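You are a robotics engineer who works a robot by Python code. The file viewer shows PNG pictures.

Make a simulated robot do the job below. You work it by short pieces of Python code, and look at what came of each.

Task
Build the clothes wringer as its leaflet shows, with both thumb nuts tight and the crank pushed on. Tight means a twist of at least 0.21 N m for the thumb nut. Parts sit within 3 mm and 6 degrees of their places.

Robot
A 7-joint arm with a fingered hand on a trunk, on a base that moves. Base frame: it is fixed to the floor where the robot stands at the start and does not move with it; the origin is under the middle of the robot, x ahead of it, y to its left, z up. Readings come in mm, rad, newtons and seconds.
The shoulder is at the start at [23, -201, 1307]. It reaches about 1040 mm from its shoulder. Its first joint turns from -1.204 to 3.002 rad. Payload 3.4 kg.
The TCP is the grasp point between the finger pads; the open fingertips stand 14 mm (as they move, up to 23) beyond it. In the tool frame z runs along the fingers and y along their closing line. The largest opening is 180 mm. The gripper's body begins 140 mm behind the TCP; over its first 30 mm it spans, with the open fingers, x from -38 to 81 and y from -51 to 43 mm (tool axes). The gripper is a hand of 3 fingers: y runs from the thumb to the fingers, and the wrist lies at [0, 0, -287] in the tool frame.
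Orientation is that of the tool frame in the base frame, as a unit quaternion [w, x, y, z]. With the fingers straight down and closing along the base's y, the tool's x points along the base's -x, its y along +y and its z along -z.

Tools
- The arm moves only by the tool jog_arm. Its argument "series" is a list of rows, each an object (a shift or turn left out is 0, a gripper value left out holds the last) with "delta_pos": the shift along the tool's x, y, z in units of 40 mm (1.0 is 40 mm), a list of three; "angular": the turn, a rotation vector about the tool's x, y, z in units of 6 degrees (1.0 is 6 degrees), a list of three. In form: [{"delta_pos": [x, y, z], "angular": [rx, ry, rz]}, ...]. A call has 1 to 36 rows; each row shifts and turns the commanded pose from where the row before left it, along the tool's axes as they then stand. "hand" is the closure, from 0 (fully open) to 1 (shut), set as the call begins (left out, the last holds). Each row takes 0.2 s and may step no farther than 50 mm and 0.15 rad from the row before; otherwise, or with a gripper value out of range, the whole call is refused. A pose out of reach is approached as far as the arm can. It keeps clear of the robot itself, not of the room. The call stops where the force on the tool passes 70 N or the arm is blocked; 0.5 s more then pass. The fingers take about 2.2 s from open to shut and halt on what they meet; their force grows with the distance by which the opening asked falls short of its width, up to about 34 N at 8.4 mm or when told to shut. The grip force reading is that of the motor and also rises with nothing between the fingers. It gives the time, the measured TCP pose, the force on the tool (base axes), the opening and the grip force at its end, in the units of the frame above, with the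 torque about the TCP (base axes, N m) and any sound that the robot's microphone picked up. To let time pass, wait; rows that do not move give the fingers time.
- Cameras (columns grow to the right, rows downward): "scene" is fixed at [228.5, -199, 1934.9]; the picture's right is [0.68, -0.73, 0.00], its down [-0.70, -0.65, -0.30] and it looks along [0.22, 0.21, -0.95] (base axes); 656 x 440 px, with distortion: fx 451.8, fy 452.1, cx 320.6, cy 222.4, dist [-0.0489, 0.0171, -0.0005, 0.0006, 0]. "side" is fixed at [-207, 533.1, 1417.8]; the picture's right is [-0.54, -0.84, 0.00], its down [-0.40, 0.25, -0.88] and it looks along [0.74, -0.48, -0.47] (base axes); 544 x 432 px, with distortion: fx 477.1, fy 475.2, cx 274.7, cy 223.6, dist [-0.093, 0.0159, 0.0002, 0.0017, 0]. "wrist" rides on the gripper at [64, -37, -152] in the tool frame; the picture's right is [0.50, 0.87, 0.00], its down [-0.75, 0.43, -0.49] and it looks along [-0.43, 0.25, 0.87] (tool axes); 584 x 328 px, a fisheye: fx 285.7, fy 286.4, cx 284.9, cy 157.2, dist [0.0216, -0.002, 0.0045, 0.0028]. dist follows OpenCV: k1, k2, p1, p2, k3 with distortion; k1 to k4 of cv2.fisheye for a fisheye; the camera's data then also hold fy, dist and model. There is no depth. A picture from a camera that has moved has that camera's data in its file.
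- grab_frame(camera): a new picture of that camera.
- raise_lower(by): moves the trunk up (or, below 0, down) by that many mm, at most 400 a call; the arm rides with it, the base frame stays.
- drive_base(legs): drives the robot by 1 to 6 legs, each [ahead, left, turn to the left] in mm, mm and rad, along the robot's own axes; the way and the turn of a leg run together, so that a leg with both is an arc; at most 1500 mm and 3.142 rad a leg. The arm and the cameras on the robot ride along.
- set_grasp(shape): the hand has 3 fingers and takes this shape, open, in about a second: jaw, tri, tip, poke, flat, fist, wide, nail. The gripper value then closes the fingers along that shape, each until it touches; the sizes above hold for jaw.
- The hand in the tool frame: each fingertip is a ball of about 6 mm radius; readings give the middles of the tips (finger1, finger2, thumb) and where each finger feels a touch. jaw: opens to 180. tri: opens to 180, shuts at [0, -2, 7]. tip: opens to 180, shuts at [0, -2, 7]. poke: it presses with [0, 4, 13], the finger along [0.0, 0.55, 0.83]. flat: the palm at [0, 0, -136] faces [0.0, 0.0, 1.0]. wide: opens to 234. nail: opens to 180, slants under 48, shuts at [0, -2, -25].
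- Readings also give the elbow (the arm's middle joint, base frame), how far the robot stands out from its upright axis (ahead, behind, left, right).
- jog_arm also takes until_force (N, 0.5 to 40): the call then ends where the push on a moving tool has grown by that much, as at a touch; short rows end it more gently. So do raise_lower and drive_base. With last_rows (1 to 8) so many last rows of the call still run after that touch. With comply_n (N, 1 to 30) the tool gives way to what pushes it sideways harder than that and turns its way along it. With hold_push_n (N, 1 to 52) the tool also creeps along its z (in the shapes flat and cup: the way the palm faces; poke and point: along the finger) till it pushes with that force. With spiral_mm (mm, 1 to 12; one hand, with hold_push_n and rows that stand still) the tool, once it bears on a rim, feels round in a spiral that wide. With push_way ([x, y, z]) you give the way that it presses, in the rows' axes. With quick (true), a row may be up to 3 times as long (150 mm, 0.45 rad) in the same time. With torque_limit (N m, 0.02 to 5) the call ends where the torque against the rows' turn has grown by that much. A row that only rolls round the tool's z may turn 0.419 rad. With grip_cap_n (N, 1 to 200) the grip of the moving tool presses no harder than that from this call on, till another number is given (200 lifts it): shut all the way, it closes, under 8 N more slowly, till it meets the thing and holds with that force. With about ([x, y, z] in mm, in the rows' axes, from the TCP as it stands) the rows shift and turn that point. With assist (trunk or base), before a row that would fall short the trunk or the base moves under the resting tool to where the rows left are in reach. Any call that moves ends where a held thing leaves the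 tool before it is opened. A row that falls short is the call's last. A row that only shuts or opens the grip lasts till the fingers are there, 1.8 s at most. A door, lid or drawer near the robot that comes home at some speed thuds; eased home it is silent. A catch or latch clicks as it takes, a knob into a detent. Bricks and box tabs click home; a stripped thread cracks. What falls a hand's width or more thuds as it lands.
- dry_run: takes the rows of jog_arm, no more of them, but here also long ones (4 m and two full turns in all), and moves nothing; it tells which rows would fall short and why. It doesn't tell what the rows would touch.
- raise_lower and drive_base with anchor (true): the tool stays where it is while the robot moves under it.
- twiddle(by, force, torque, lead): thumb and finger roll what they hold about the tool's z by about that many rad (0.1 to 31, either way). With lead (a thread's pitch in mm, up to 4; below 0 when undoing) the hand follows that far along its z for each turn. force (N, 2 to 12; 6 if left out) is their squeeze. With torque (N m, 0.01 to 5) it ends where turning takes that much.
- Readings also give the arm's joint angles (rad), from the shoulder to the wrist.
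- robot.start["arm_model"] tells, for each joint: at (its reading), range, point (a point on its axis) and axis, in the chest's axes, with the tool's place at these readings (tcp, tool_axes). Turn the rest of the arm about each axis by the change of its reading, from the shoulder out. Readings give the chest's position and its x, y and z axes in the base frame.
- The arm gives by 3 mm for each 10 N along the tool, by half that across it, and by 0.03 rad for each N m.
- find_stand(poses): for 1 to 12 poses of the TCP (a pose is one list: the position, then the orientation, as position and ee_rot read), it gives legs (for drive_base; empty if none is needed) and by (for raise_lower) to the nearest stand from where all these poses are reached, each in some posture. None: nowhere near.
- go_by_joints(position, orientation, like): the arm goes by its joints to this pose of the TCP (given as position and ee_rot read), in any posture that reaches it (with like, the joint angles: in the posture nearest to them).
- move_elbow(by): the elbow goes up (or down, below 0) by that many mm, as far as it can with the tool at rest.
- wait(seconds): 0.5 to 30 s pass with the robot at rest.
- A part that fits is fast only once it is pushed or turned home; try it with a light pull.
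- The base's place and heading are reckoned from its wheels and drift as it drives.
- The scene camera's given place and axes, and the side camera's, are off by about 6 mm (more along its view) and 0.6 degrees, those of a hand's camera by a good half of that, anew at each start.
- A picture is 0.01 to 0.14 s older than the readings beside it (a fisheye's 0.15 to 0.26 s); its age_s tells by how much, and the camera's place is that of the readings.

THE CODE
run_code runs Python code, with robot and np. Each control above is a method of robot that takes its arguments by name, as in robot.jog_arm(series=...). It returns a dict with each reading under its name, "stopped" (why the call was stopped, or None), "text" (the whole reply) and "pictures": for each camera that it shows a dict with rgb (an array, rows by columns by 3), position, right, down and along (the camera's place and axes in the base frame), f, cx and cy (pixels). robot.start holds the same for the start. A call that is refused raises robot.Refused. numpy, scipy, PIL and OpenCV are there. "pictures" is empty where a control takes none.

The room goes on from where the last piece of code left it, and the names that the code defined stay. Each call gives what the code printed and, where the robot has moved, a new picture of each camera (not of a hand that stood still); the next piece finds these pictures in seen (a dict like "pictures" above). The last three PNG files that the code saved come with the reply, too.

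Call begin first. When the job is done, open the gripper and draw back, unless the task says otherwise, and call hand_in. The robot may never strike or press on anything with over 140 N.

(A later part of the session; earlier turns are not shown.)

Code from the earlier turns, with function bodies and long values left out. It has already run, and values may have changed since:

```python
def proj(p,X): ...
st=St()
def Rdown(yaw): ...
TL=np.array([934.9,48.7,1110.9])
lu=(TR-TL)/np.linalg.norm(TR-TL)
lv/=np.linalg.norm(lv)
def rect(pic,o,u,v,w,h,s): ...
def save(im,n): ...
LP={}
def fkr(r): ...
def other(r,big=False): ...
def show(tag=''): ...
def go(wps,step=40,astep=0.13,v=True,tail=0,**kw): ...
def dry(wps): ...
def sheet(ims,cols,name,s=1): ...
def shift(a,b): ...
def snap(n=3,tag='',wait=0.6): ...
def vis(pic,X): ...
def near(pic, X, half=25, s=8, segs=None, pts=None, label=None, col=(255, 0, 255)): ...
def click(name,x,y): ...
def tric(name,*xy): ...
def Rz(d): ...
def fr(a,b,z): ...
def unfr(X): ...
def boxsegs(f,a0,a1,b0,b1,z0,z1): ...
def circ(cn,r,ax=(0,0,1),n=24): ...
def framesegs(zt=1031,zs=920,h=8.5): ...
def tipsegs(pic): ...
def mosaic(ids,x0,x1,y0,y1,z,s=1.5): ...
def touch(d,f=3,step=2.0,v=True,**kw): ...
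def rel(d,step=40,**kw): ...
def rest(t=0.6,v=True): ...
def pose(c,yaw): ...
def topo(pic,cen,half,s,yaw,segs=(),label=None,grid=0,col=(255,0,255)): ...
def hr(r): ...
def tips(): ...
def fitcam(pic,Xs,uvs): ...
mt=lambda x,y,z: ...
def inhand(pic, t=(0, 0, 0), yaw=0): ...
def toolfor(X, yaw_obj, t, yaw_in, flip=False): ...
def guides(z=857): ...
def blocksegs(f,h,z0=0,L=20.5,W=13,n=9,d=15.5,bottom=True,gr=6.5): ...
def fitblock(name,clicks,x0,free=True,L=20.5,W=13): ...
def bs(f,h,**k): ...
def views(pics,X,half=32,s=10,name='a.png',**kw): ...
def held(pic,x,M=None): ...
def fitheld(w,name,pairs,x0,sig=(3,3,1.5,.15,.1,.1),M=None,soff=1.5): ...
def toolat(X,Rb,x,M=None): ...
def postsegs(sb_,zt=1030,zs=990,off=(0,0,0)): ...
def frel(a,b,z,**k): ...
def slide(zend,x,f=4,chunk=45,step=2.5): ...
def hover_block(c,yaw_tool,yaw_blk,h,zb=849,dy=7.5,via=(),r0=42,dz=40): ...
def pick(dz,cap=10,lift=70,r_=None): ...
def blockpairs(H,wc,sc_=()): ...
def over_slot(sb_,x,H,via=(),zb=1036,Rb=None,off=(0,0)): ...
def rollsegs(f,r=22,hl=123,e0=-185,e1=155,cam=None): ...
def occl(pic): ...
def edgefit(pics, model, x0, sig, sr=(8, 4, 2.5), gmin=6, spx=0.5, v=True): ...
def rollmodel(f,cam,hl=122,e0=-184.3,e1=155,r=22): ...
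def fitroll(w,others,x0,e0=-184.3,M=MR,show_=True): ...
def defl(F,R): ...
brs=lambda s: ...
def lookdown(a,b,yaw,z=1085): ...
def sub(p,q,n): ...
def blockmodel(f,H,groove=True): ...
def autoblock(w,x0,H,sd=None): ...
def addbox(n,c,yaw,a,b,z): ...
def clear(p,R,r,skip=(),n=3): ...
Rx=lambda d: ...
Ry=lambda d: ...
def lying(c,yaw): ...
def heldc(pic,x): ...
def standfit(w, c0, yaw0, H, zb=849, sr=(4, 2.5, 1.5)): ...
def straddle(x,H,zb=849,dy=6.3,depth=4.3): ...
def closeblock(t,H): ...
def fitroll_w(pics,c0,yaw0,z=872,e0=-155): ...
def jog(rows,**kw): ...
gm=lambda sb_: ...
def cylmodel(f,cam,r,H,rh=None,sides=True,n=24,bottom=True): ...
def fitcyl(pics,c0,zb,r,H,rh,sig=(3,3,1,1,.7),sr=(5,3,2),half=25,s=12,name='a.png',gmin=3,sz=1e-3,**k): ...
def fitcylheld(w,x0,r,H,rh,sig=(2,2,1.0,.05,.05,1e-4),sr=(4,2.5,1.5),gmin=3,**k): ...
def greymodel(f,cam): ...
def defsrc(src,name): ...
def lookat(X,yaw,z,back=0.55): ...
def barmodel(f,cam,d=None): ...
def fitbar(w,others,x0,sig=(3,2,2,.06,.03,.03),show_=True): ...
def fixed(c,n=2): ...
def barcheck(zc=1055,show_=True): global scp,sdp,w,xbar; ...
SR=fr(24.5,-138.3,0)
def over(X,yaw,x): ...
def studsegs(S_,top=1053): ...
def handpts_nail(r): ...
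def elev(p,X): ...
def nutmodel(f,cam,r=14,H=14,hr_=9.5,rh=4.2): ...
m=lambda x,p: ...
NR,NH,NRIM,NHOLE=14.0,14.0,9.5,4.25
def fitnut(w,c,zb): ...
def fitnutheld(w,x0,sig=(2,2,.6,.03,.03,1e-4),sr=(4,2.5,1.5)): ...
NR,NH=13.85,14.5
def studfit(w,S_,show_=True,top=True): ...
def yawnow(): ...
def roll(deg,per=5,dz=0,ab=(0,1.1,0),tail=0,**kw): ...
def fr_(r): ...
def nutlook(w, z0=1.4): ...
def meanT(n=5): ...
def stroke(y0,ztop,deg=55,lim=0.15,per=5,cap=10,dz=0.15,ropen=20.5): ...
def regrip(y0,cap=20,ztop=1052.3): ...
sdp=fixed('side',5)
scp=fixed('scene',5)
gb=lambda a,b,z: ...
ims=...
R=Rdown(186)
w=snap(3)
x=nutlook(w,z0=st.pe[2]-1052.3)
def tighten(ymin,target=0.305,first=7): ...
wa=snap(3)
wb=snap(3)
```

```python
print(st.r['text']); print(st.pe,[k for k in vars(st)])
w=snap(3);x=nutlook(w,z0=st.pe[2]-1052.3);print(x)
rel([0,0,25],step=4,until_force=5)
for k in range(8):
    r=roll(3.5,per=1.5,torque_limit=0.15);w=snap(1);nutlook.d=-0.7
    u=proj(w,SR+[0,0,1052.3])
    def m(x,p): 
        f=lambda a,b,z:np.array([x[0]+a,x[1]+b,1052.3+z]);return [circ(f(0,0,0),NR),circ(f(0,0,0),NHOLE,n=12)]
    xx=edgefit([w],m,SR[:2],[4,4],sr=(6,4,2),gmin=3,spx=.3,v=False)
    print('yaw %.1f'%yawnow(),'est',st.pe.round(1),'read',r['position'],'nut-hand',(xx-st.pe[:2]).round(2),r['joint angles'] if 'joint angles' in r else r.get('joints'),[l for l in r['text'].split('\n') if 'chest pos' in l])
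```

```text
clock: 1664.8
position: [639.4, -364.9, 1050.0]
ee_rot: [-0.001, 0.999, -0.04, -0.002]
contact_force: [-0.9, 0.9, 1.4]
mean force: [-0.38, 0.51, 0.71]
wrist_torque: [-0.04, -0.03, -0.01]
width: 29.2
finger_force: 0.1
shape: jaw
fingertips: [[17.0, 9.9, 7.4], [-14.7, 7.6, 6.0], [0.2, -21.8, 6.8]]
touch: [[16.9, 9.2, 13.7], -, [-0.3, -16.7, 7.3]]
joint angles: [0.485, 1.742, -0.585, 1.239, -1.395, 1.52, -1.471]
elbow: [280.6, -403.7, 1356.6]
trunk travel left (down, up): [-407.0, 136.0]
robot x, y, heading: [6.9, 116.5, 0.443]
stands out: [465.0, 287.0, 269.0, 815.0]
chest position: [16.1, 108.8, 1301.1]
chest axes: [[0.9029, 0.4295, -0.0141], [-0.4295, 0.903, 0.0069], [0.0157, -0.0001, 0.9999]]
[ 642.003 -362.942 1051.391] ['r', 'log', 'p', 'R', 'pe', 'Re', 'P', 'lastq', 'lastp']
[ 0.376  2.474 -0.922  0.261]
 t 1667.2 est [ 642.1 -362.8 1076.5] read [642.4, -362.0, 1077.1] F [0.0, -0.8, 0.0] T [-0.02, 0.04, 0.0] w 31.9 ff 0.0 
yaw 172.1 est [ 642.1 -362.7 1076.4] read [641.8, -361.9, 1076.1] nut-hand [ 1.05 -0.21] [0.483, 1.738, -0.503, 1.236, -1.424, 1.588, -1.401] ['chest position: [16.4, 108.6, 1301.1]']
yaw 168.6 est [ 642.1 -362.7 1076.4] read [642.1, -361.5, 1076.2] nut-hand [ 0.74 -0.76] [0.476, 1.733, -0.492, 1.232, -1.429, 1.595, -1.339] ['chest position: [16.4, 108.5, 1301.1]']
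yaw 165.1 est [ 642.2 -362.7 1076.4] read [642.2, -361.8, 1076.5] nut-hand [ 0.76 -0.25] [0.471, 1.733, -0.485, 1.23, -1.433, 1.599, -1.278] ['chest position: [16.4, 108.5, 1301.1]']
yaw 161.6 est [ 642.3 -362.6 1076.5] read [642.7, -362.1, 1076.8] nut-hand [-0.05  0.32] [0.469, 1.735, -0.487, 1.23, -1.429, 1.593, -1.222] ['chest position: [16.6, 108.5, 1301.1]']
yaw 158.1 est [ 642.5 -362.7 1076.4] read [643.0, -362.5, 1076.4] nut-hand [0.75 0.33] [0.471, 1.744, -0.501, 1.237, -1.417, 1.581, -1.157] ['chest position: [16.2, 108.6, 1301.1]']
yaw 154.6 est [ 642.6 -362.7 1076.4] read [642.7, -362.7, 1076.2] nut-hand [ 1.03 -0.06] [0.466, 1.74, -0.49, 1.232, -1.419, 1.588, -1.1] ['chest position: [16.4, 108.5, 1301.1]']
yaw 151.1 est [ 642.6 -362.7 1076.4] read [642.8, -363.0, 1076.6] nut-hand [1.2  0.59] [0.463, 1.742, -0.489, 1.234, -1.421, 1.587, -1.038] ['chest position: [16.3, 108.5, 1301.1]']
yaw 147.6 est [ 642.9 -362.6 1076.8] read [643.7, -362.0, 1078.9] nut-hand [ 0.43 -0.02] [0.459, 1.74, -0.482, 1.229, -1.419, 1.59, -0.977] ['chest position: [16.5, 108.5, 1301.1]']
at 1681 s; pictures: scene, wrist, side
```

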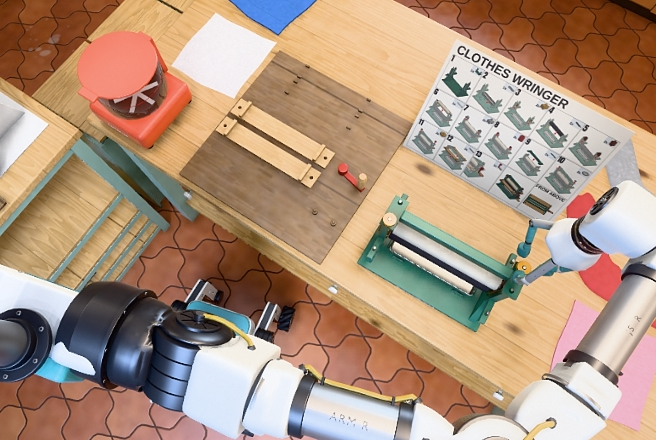

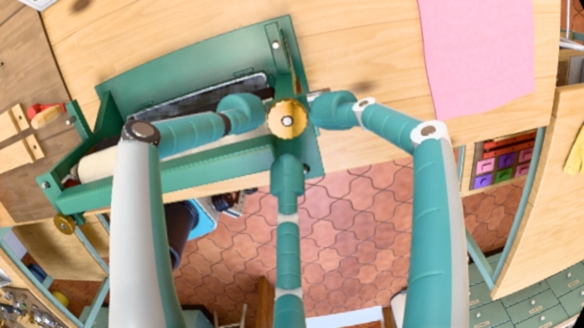

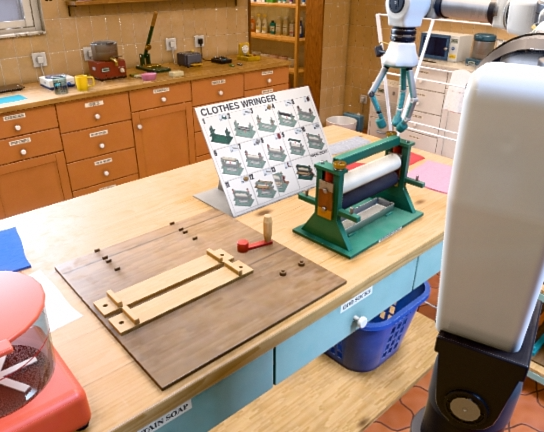

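```python
rel([0,0,25],step=10,v=False)
go([(st.pe,Rdown(72))],astep=0.13)
other(robot.set_grasp(shape='tri'));jog([{}],hand=hr(22),grip_cap_n=22);tips()
R=Rdown(72)
go([(SR+[0,0,1072],R)],step=6);w=snap(3);nutlook.d=-0.7;x=nutlook(w,z0=st.pe[2]-1052.3);print(x)
rel(st.Re@[x[0],x[1]-0.3,0],v=False)
rel([0,0,-13],step=3,until_force=3)
r=touch([0,0,-9],2.5,0.5);tips()
w=snap(3);x=nutlook(w,z0=st.pe[2]-1052.3);print(x)
views([w],w['pe']+w['Re']@[0,1,2],half=32,s=12,segs=nutlook.segs)
```

```text
t 1685.0 est [ 642.7 -362.8 1101.9] read [642.2, -363.1, 1102.1] F [0.4, -0.5, -0.9] T [-0.01, 0.01, -0.02] w 31.9 ff 0.0 
   tips [[18.9, 11.2, 7.7], [-18.9, 11.1, 6.8], [0.3, -23.2, 7.9]] touch None w 32.3 ff 0.0
 t 1689.9 est [ 642.9 -362.2 1072.2] read [643.1, -362.2, 1072.6] F [-0.1, -0.3, -0.2] T [0.0, 0.01, 0.01] w 32.5 ff 0.1 
[-0.135  0.166 19.931 -0.88 ]
 t 1692.6 est [ 643.2 -362.4 1058.7] read [643.7, -362.7, 1058.4] F [0.0, -0.8, 0.3] T [0.03, 0.0, -0.03] w 32.5 ff 0.0 
touch t 1696.6 est [ 643.2 -362.4 1050. ] read [642.9, -362.5, 1050.9] F [-0.7, -0.7, 1.3] T [-0.03, 0.02, 0.02] w 32.6 ff 0.1 
    > touch: [[18.9, 11.3, 13.7], -, -]
   tips [[18.9, 11.2, 7.7], [-18.9, 11.1, 6.8], [0.3, -23.2, 7.9]] touch [[18.9, 11.3, 13.7], None, None] w 32.6 ff 0.1
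[ 0.218 -0.681 -2.383 -0.931]
at 1697 s; pictures: scene, wrist, side, a.png
```

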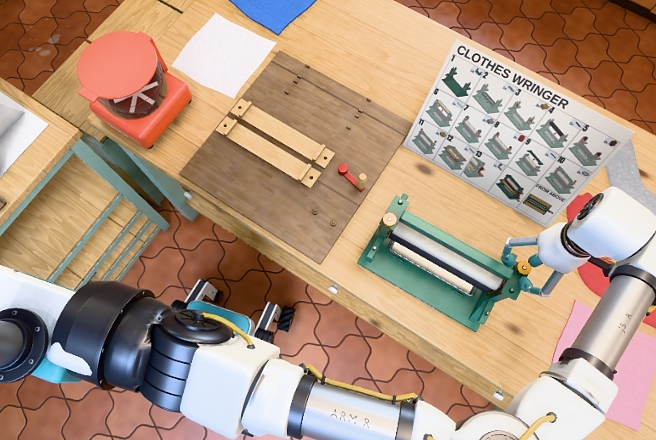

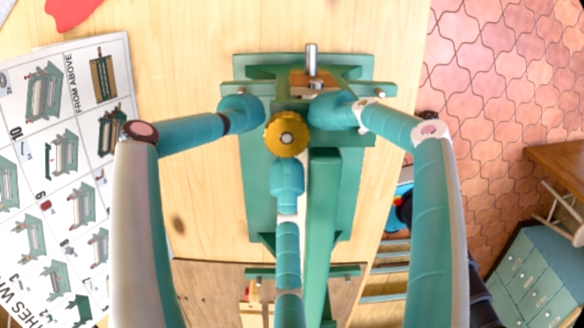

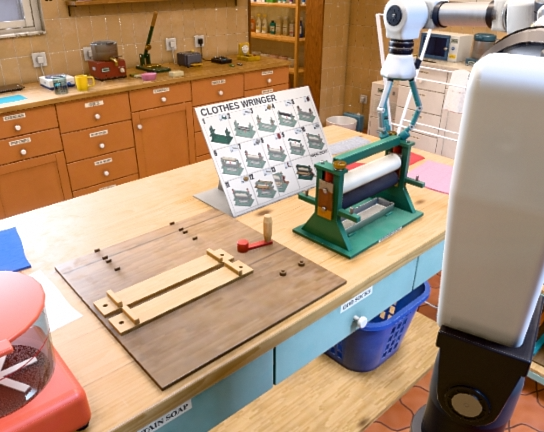

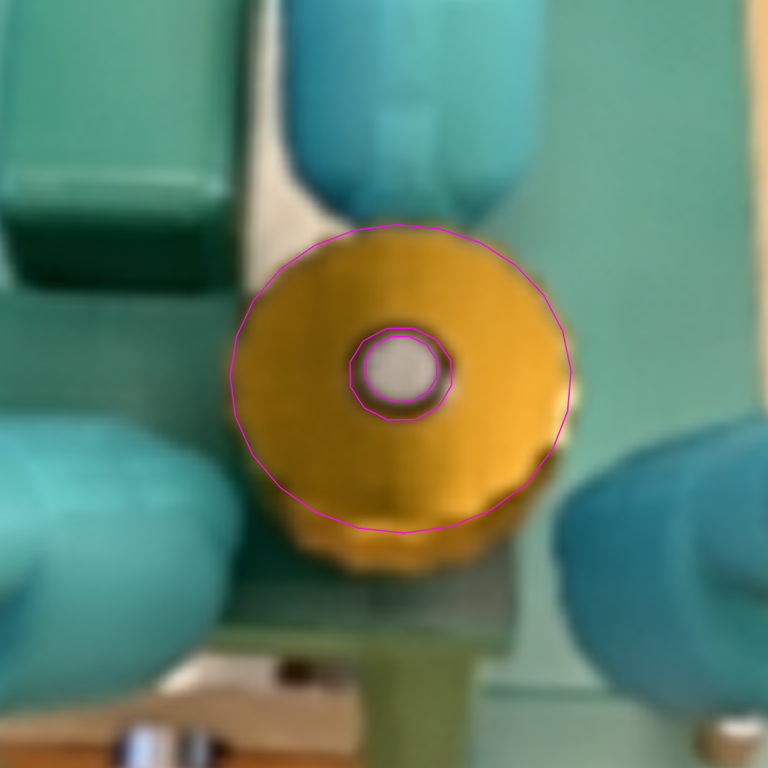

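```python
rel(st.Re@[0.2,-0.7,-3.2],step=1.5,v=False)
print('free',meanT(4),st.r.get('touch'),st.pe)
jog([{}],hand=1,grip_cap_n=22);print('gripped',meanT(3));tips()
wa=snap(3);tighten(32,first=5);wb=snap(3)
sheet([near(w_,w_['pe']+w_['Re']@[0,1,2],26,13) for w_ in(wa,wb)],2,'a.png')
```

```text
free (array([-0.005,  0.017,  0.017]), array([ 0.1, -0.1,  0. ])) None [ 643.622 -362.687 1052.753]
gripped (array([-0.02 ,  0.027, -0.01 ]), array([2.6, 0.8, 0.5]))
   tips [[13.9, 9.5, 6.7], [-14.4, 7.8, 6.2], [-0.1, -16.1, 5.8]] touch [[12.6, 6.7, 6.7], [-11.5, 7.3, 6.8], [0.2, -11.7, 5.8]] w 25.2 ff 22.6
yaw 67.0 [0.007 0.05  0.02 ] [3.7 1.8 0.3] 22.1 None [[15.0, 8.0, 7.0], [-14.0, 8.0, 6.0], [-0.0, -16.0, 6.0]] []
yaw 63.5 [0.    0.02  0.177] [2.5 2.  0.3] 21.8 None [[15.0, 8.0, 7.0], [-14.0, 9.0, 6.0], [-0.0, -16.0, 6.0]] []
yaw 60.1 [0.033 0.    0.243] [ 2.5  1.8 -0.4] 21.8 None [[15.0, 8.0, 7.0], [-14.0, 8.0, 6.0], [-0.0, -16.0, 6.0]] []
yaw 56.6 [-0.003 -0.01   0.267] [3.3 0.8 0.1] 22.4 None [[14.0, 8.0, 6.0], [-14.0, 8.0, 6.0], [-0.0, -16.0, 6.0]] []
yaw 53.1 [0.037 0.013 0.25 ] [-0.2  2.4  0.2] 22.1 None [[16.0, 9.0, 6.0], [-14.0, 9.0, 6.0], [-0.0, -16.0, 6.0]] []
yaw 49.6 [ 0.05  -0.023  0.273] [ 1.3  2.4 -0.1] 21.9 None [[14.0, 10.0, 7.0], [-14.0, 9.0, 6.0], [-0.0, -16.0, 6.0]] []
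yaw 46.1 [ 0.037 -0.03   0.313] [ 2.   2.6 -0.5] 22.4 None [[13.0, 9.0, 6.0], [-14.0, 9.0, 6.0], [-0.0, -16.0, 6.0]] []
   tips [[13.4, 9.3, 6.2], [-14.3, 8.8, 5.7], [-0.1, -16.1, 5.8]] touch [[12.1, 6.9, 6.0], [-10.9, 8.4, 6.0], [0.6, -13.4, 5.8]] w 24.7 ff 22.4
at 1723 s; pictures: scene, wrist, side, a.png
```

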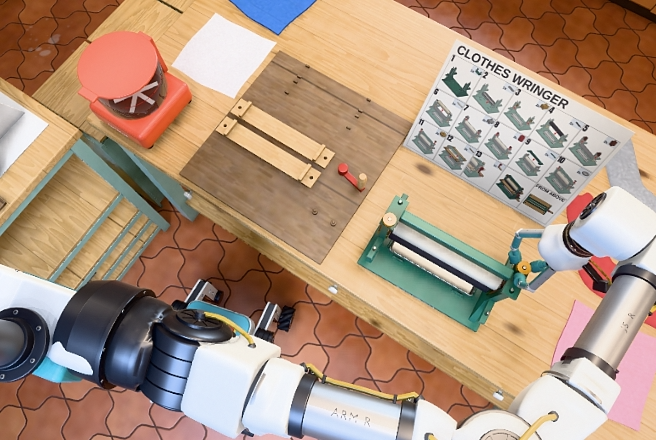

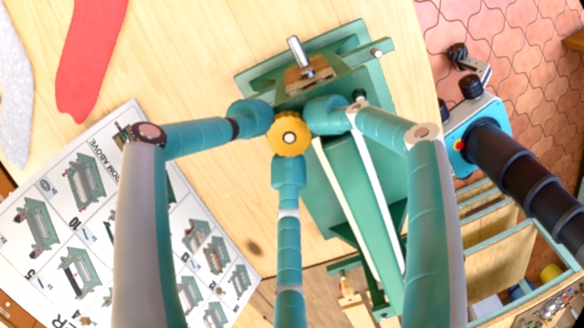

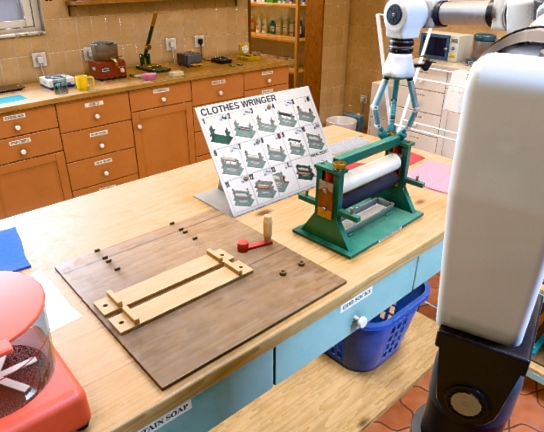

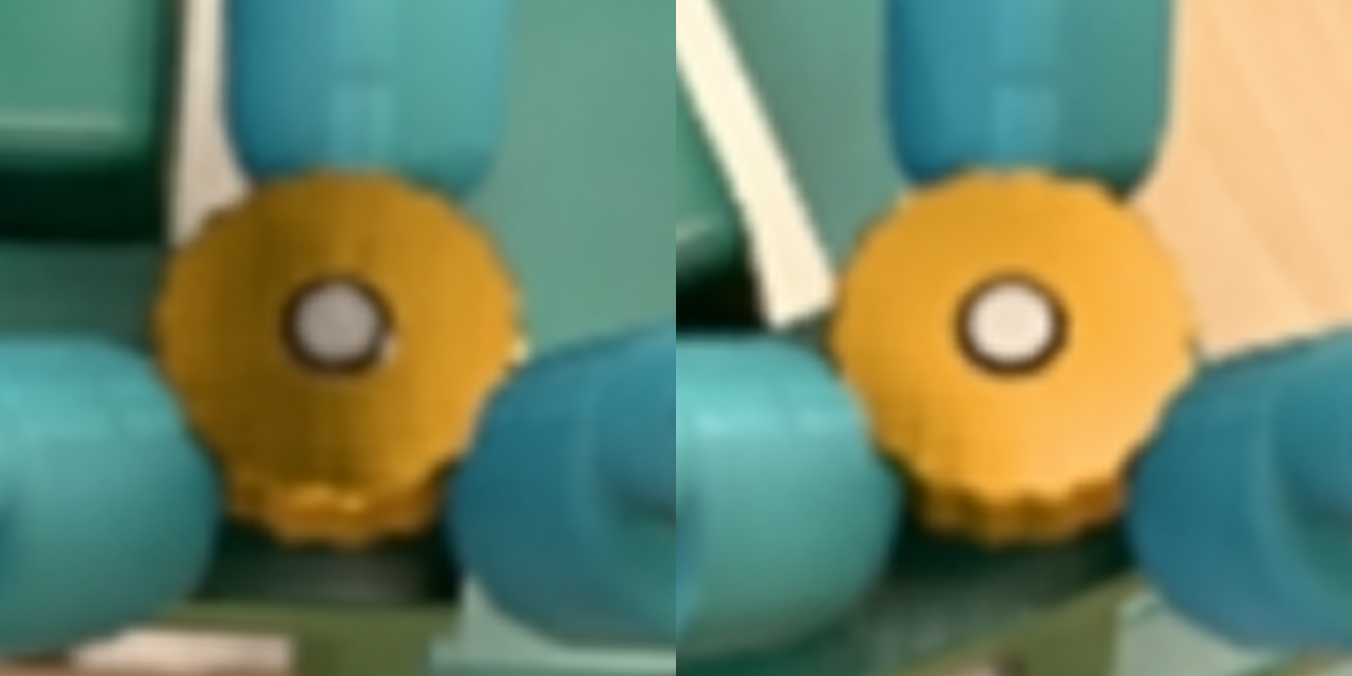

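```python
print(meanT(6)); show(); print(yawnow())
import inspect
```

```text
(array([ 0.025, -0.037,  0.292]), array([ 2.1,  2.2, -0.3]))
 t 1726.2 est [ 643.5 -363.  1052.4] read [643.7, -362.5, 1051.3] F [1.6, 2.5, -0.5] T [0.05, -0.03, 0.3] w 24.3 ff 22.6 
    > touch: [[12.3, 6.9, 6.9], [-10.7, 8.4, 5.8], [1.3, -12.8, 6.2]]
46.12240699311394
at 1726 s; pictures: scene, wrist, side
```

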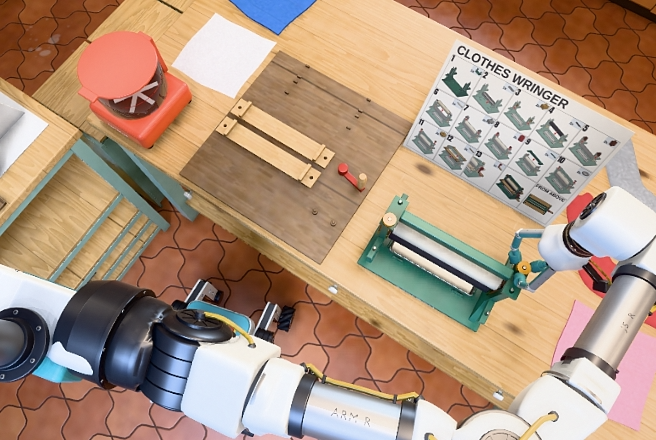

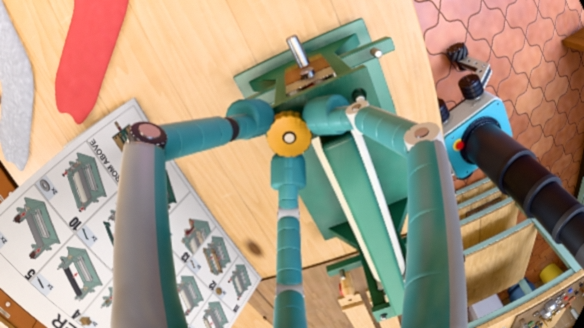

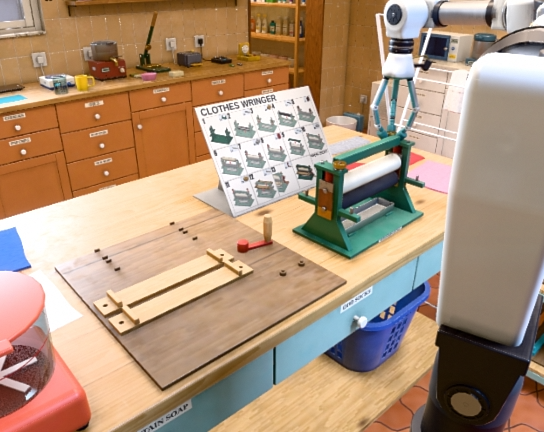

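```python
roll(3,per=1,torque_limit=0.15); print(meanT(6), yawnow())
try:
    print(SRC.keys())
except Exception as e: print(e)
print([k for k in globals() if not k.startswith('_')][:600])
```

```text
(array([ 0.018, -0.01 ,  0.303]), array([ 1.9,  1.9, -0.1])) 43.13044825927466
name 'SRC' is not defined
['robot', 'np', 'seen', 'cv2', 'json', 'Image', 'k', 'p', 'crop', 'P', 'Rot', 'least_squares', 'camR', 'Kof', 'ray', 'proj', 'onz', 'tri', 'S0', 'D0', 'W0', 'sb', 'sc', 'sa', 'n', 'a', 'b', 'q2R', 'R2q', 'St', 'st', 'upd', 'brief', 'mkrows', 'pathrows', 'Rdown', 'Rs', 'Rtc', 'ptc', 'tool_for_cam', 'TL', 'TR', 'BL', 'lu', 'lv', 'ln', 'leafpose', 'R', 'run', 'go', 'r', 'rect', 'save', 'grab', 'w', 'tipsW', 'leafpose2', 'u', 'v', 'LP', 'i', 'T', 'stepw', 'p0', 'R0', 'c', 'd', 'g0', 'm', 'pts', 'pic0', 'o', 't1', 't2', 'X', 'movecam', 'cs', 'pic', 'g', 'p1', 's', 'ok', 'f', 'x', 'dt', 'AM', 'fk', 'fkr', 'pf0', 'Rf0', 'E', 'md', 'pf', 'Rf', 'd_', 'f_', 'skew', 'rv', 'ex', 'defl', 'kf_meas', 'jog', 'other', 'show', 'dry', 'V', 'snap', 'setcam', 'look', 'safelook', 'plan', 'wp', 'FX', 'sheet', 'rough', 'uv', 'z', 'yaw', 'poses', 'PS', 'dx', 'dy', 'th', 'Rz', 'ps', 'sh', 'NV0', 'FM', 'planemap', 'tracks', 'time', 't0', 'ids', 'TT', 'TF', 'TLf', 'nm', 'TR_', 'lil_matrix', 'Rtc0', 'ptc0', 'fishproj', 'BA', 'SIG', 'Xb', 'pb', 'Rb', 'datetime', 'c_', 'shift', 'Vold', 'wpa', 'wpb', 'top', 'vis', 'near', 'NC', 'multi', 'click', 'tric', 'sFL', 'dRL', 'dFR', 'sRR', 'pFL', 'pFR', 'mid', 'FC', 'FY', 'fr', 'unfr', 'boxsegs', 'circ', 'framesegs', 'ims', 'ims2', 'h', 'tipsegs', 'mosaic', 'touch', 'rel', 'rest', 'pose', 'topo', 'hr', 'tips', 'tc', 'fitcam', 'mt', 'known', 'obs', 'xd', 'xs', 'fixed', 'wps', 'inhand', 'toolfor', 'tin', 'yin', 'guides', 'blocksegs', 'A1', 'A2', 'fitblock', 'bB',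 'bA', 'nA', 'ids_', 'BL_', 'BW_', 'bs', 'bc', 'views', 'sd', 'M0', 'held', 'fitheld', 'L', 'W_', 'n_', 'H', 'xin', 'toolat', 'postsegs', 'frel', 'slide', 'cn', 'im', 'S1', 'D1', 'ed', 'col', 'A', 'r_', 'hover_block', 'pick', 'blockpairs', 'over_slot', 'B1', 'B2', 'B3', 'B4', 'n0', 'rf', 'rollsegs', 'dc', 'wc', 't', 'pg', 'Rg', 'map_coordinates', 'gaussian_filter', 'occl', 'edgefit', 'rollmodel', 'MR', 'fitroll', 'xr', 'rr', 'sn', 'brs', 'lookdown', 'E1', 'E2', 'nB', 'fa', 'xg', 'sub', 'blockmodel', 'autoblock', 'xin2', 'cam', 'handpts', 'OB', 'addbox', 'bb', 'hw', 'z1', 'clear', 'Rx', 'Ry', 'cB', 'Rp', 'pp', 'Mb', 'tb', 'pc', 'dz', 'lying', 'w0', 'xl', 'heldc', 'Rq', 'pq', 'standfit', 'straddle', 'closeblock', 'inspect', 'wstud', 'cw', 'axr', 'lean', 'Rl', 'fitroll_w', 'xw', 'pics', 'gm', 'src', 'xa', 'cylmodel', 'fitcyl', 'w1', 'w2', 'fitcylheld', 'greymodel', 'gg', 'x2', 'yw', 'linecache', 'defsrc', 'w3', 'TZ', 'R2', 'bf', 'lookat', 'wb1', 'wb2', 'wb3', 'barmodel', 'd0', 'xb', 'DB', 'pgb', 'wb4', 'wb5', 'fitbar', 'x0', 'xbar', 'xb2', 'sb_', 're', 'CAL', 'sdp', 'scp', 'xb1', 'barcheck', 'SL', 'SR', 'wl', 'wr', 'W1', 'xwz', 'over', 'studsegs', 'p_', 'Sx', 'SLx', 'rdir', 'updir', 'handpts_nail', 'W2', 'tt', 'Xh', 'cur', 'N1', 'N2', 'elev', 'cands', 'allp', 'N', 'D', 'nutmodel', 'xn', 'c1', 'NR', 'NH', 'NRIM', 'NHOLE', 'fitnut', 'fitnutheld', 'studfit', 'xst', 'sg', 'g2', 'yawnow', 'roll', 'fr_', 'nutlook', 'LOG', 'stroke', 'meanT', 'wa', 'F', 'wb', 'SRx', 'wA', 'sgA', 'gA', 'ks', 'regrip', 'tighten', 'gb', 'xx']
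at 1731 s; pictures: scene, wrist, side
```

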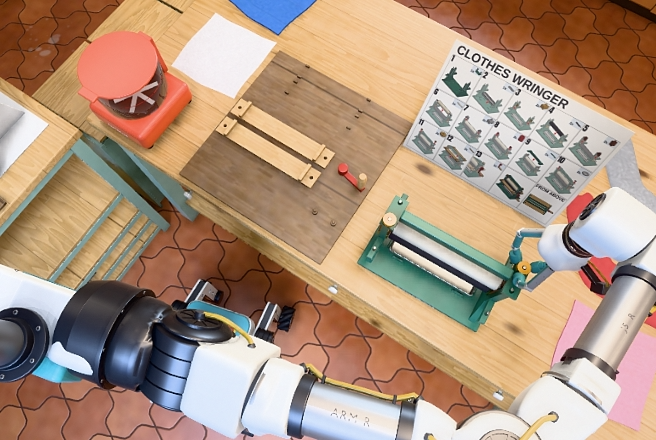

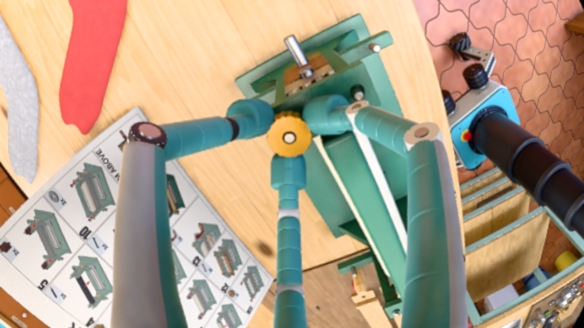

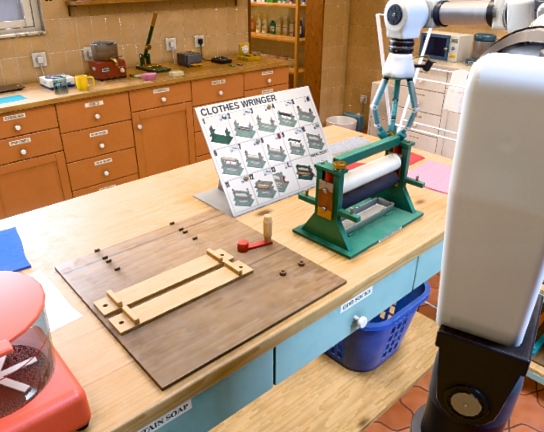

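```python
jog([{}],hand=hr(23)); show()
print('zero',meanT(5))
rel([0,0,30],step=6,until_force=4); show()
rel([0,0,60],step=20); show()
```

```text
t 1732.0 est [ 643.3 -363.1 1052.2] read [643.6, -363.7, 1051.3] F [0.7, -0.2, -0.2] T [0.01, 0.01, 0.0] w 32.4 ff 0.0 
zero (array([ 0.024, -0.004, -0.006]), array([-0. , -0.3,  0. ]))
 t 1736.2 est [ 643.3 -362.9 1082.2] read [643.2, -362.2, 1082.2] F [0.3, -0.2, 0.6] T [0.0, 0.01, 0.03] w 33.9 ff 0.0 
 t 1736.2 est [ 643.3 -362.9 1082.2] read [643.2, -362.2, 1082.2] F [0.3, -0.2, 0.6] T [0.0, 0.01, 0.03] w 33.9 ff 0.0 
 t 1737.4 est [ 643.4 -363.  1142.3] read [644.1, -363.5, 1143.2] F [1.4, 0.7, 0.4] T [0.01, 0.0, -0.02] w 33.9 ff 0.1 
 t 1737.4 est [ 643.4 -363.  1142.3] read [644.1, -363.5, 1143.2] F [1.4, 0.7, 0.4] T [0.01, 0.0, -0.02] w 33.9 ff 0.1
at 1737 s; pictures: scene, wrist, side
```

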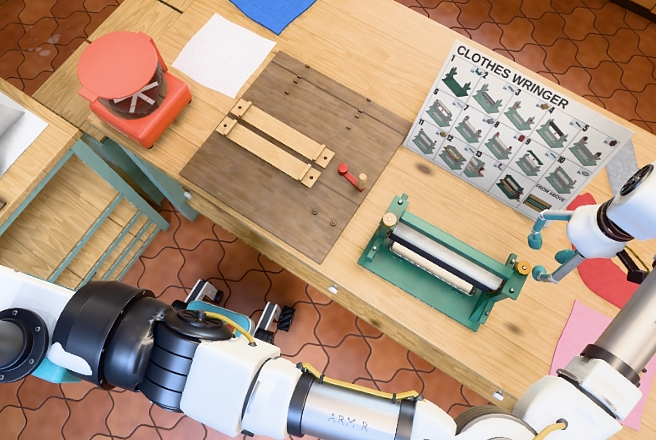

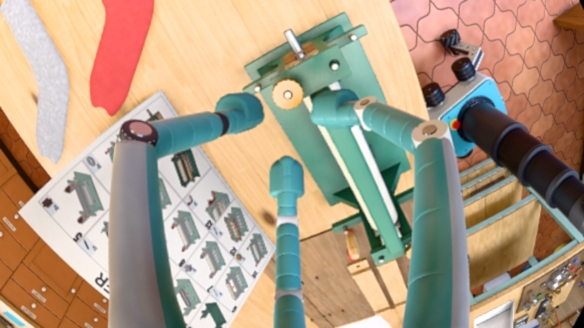

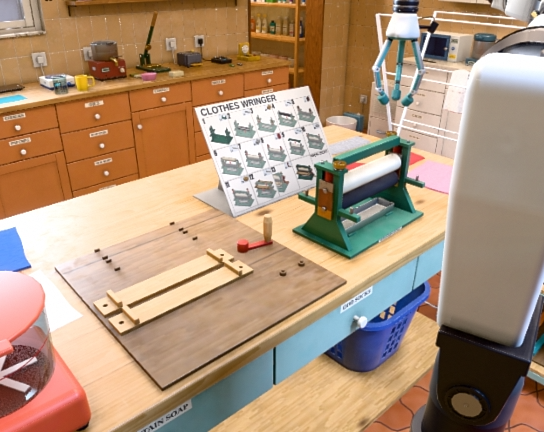

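```python
a1=rect(LP[5],TL+lu*5+lv*200,lu,lv,170,100,7)
a2=rect(LP[4],TL+lu*150+lv*200,lu,lv,170,100,7)
a3=rect(LP[3],TL+lu*245+lv*200,lu,lv,170,100,7)
save(a1,'a.png');save(a2,'b.png');save(a3,'c.png')
```

```text
at 1737 s; pictures: a.png, b.png, c.png
```

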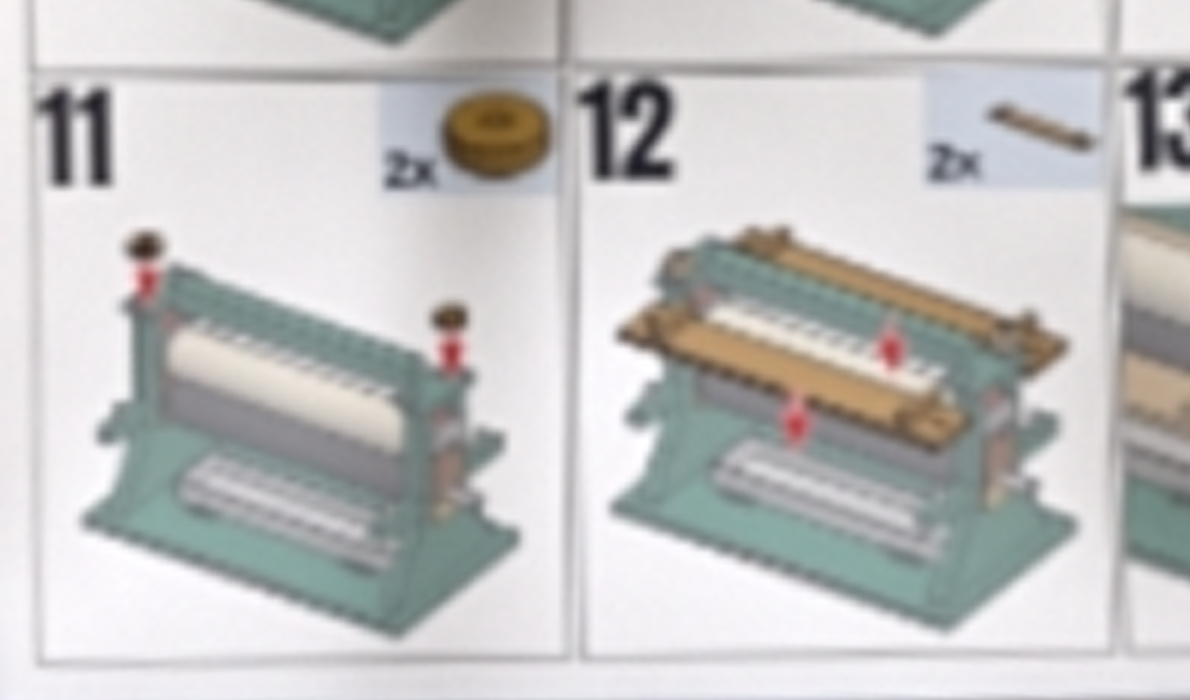

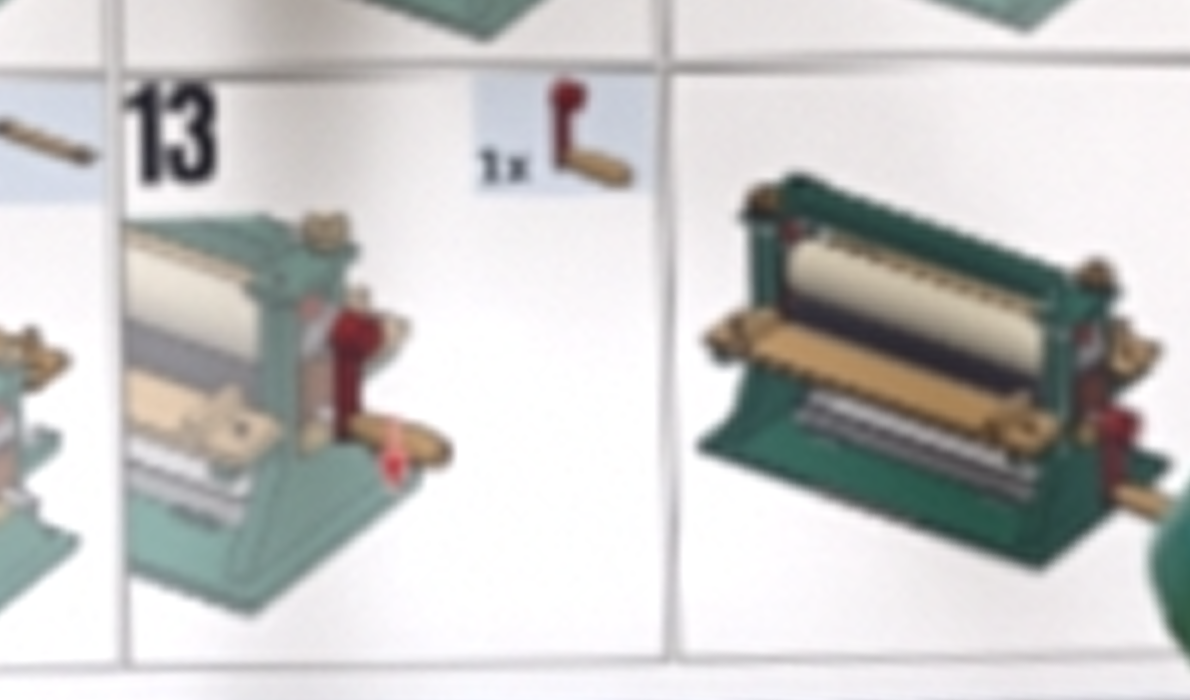

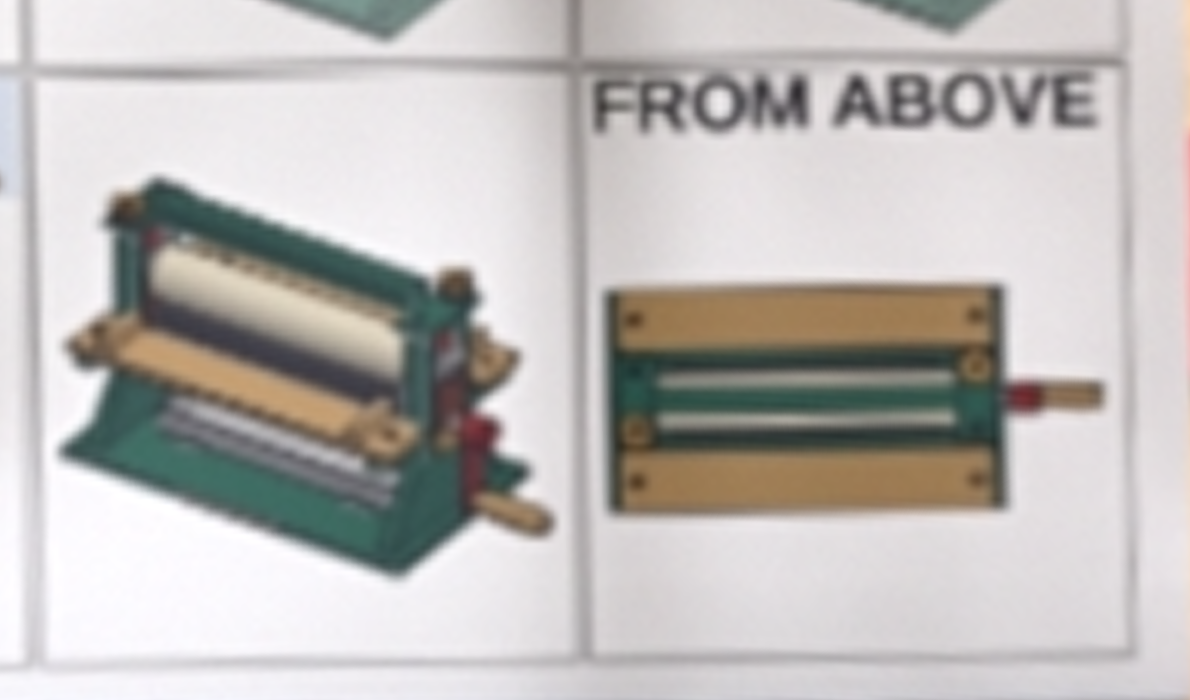

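```python
other(robot.set_grasp(shape='jaw'))
jog([{}],grip_cap_n=14)
p_,R_=lookat((560,150),100,1100)
wps=[(np.array([600,-250,1170.]),Rdown(70)),(np.array([560,0,1170.]),Rdown(100)),(p_,R_)]
print(p_); dry(wps)
```

```text
[ 532.994  180.917 1100.   ]
at 1739 s; pictures: scene, wrist, side
```

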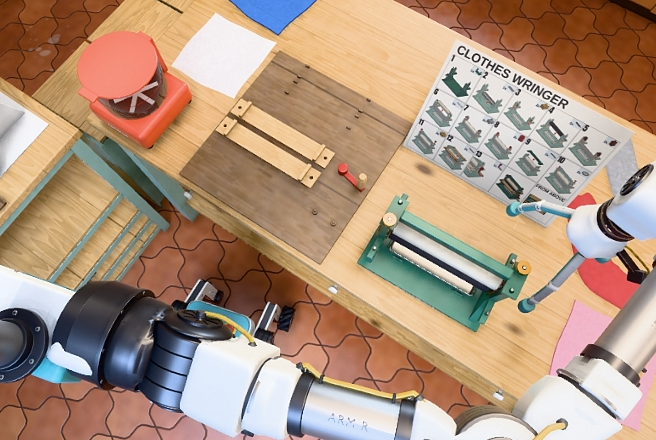

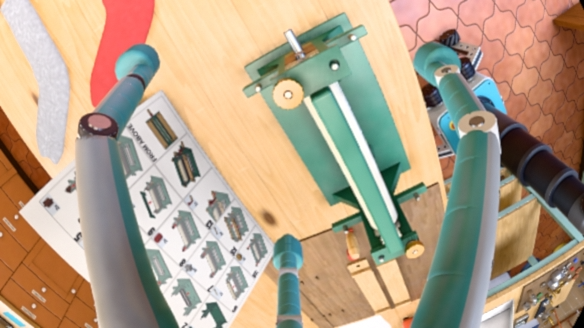

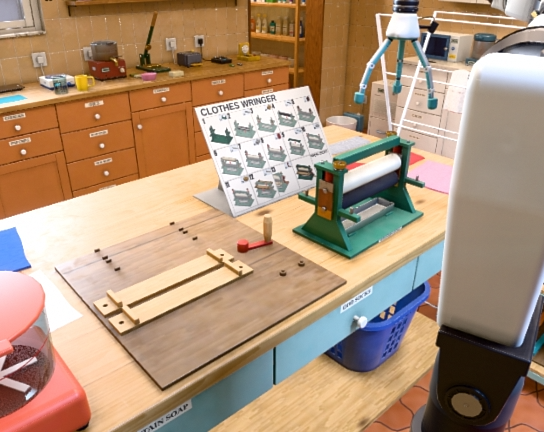

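```python
print(dry(wps))
go(wps)
wq1=snap(3)
p_,R_=lookat((560,200),100,990); go([(p_,R_)]); wq2=snap(3)
save(topo(wq2,(560,200,855),(160,110),3.5,10),'a.png')
```

```text
every row is in reach
fingertips at the last pose, as now bent (base frame): [[502.0, 90.0, 1093.0], [473.0, 255.0, 1093.0], [630.0, 198.0, 1094.0]]
 t 1742.7 est [ 535.4  182.  1100.1] read [536.1, 182.5, 1100.1] F [-0.4, -0.2, 0.2] T [0.01, 0.0, 0.01] w 179.4 ff 0.1 
 t 1744.4 est [533.1 230.7 990.3] read [533.4, 230.1, 990.8] F [-0.5, -0.3, 0.1] T [0.0, 0.0, 0.0] w 179.4 ff 0.2
at 1745 s; pictures: scene, wrist, side, a.png
```

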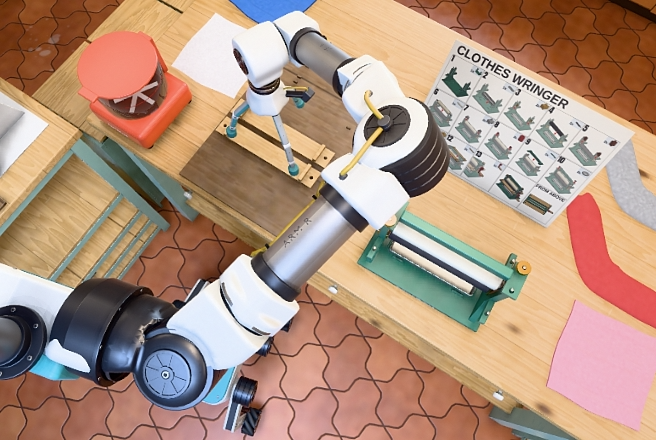

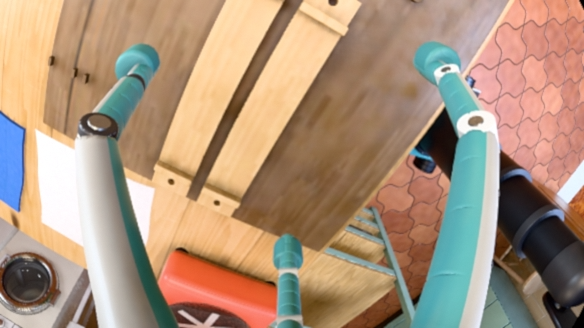

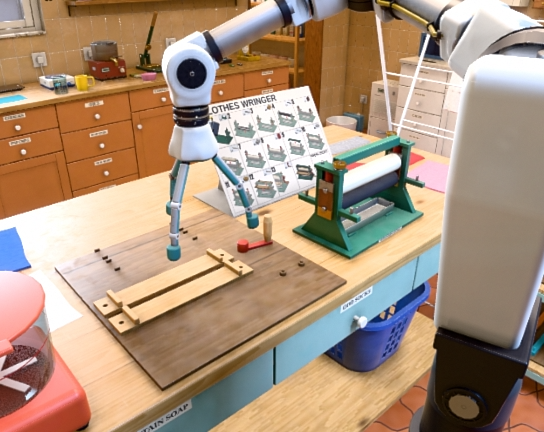

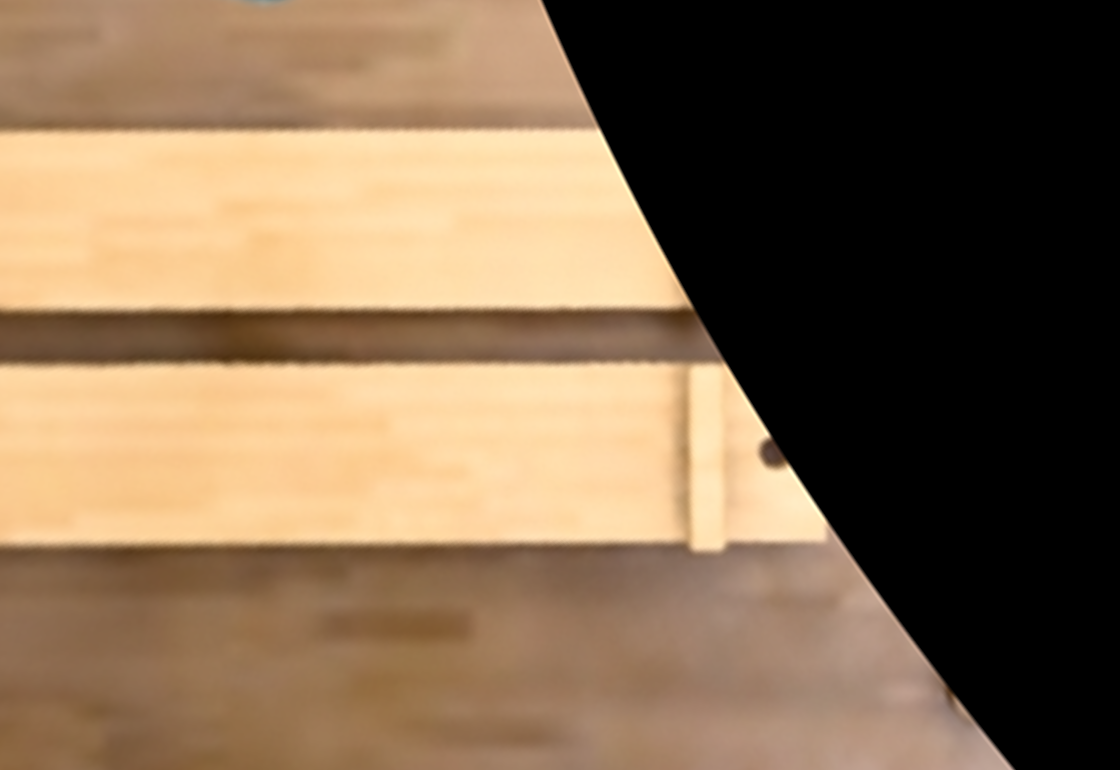

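```python
go([(np.array([540,130,1000.]),Rdown(100))]); wq3=snap(3)
go([(np.array([520,190,1000.]),Rdown(160))]); wq4=snap(3)
go([(np.array([470,200,960.]),Rdown(220))]); wq5=snap(3)
sheet([wq3['rgb'],wq4['rgb'],wq5['rgb']],2,'a.png',s=1.3)
```

```text
t 1746.9 est [ 539.7  130.2 1000. ] read [538.9, 130.7, 1000.2] F [0.2, 0.2, 0.3] T [0.0, -0.03, 0.02] w 179.4 ff 0.0 
 t 1750.6 est [ 520.4  190.2 1000.4] read [521.2, 190.6, 1001.1] F [-0.7, -0.2, 0.8] T [0.05, -0.01, 0.0] w 179.4 ff 0.2 
 t 1753.5 est [470.2 199.9 959.5] read [470.5, 199.6, 958.8] F [-0.2, -1.0, -0.5] T [0.02, 0.0, -0.02] w 179.4 ff 0.1
at 1754 s; pictures: scene, wrist, side, a.png
```

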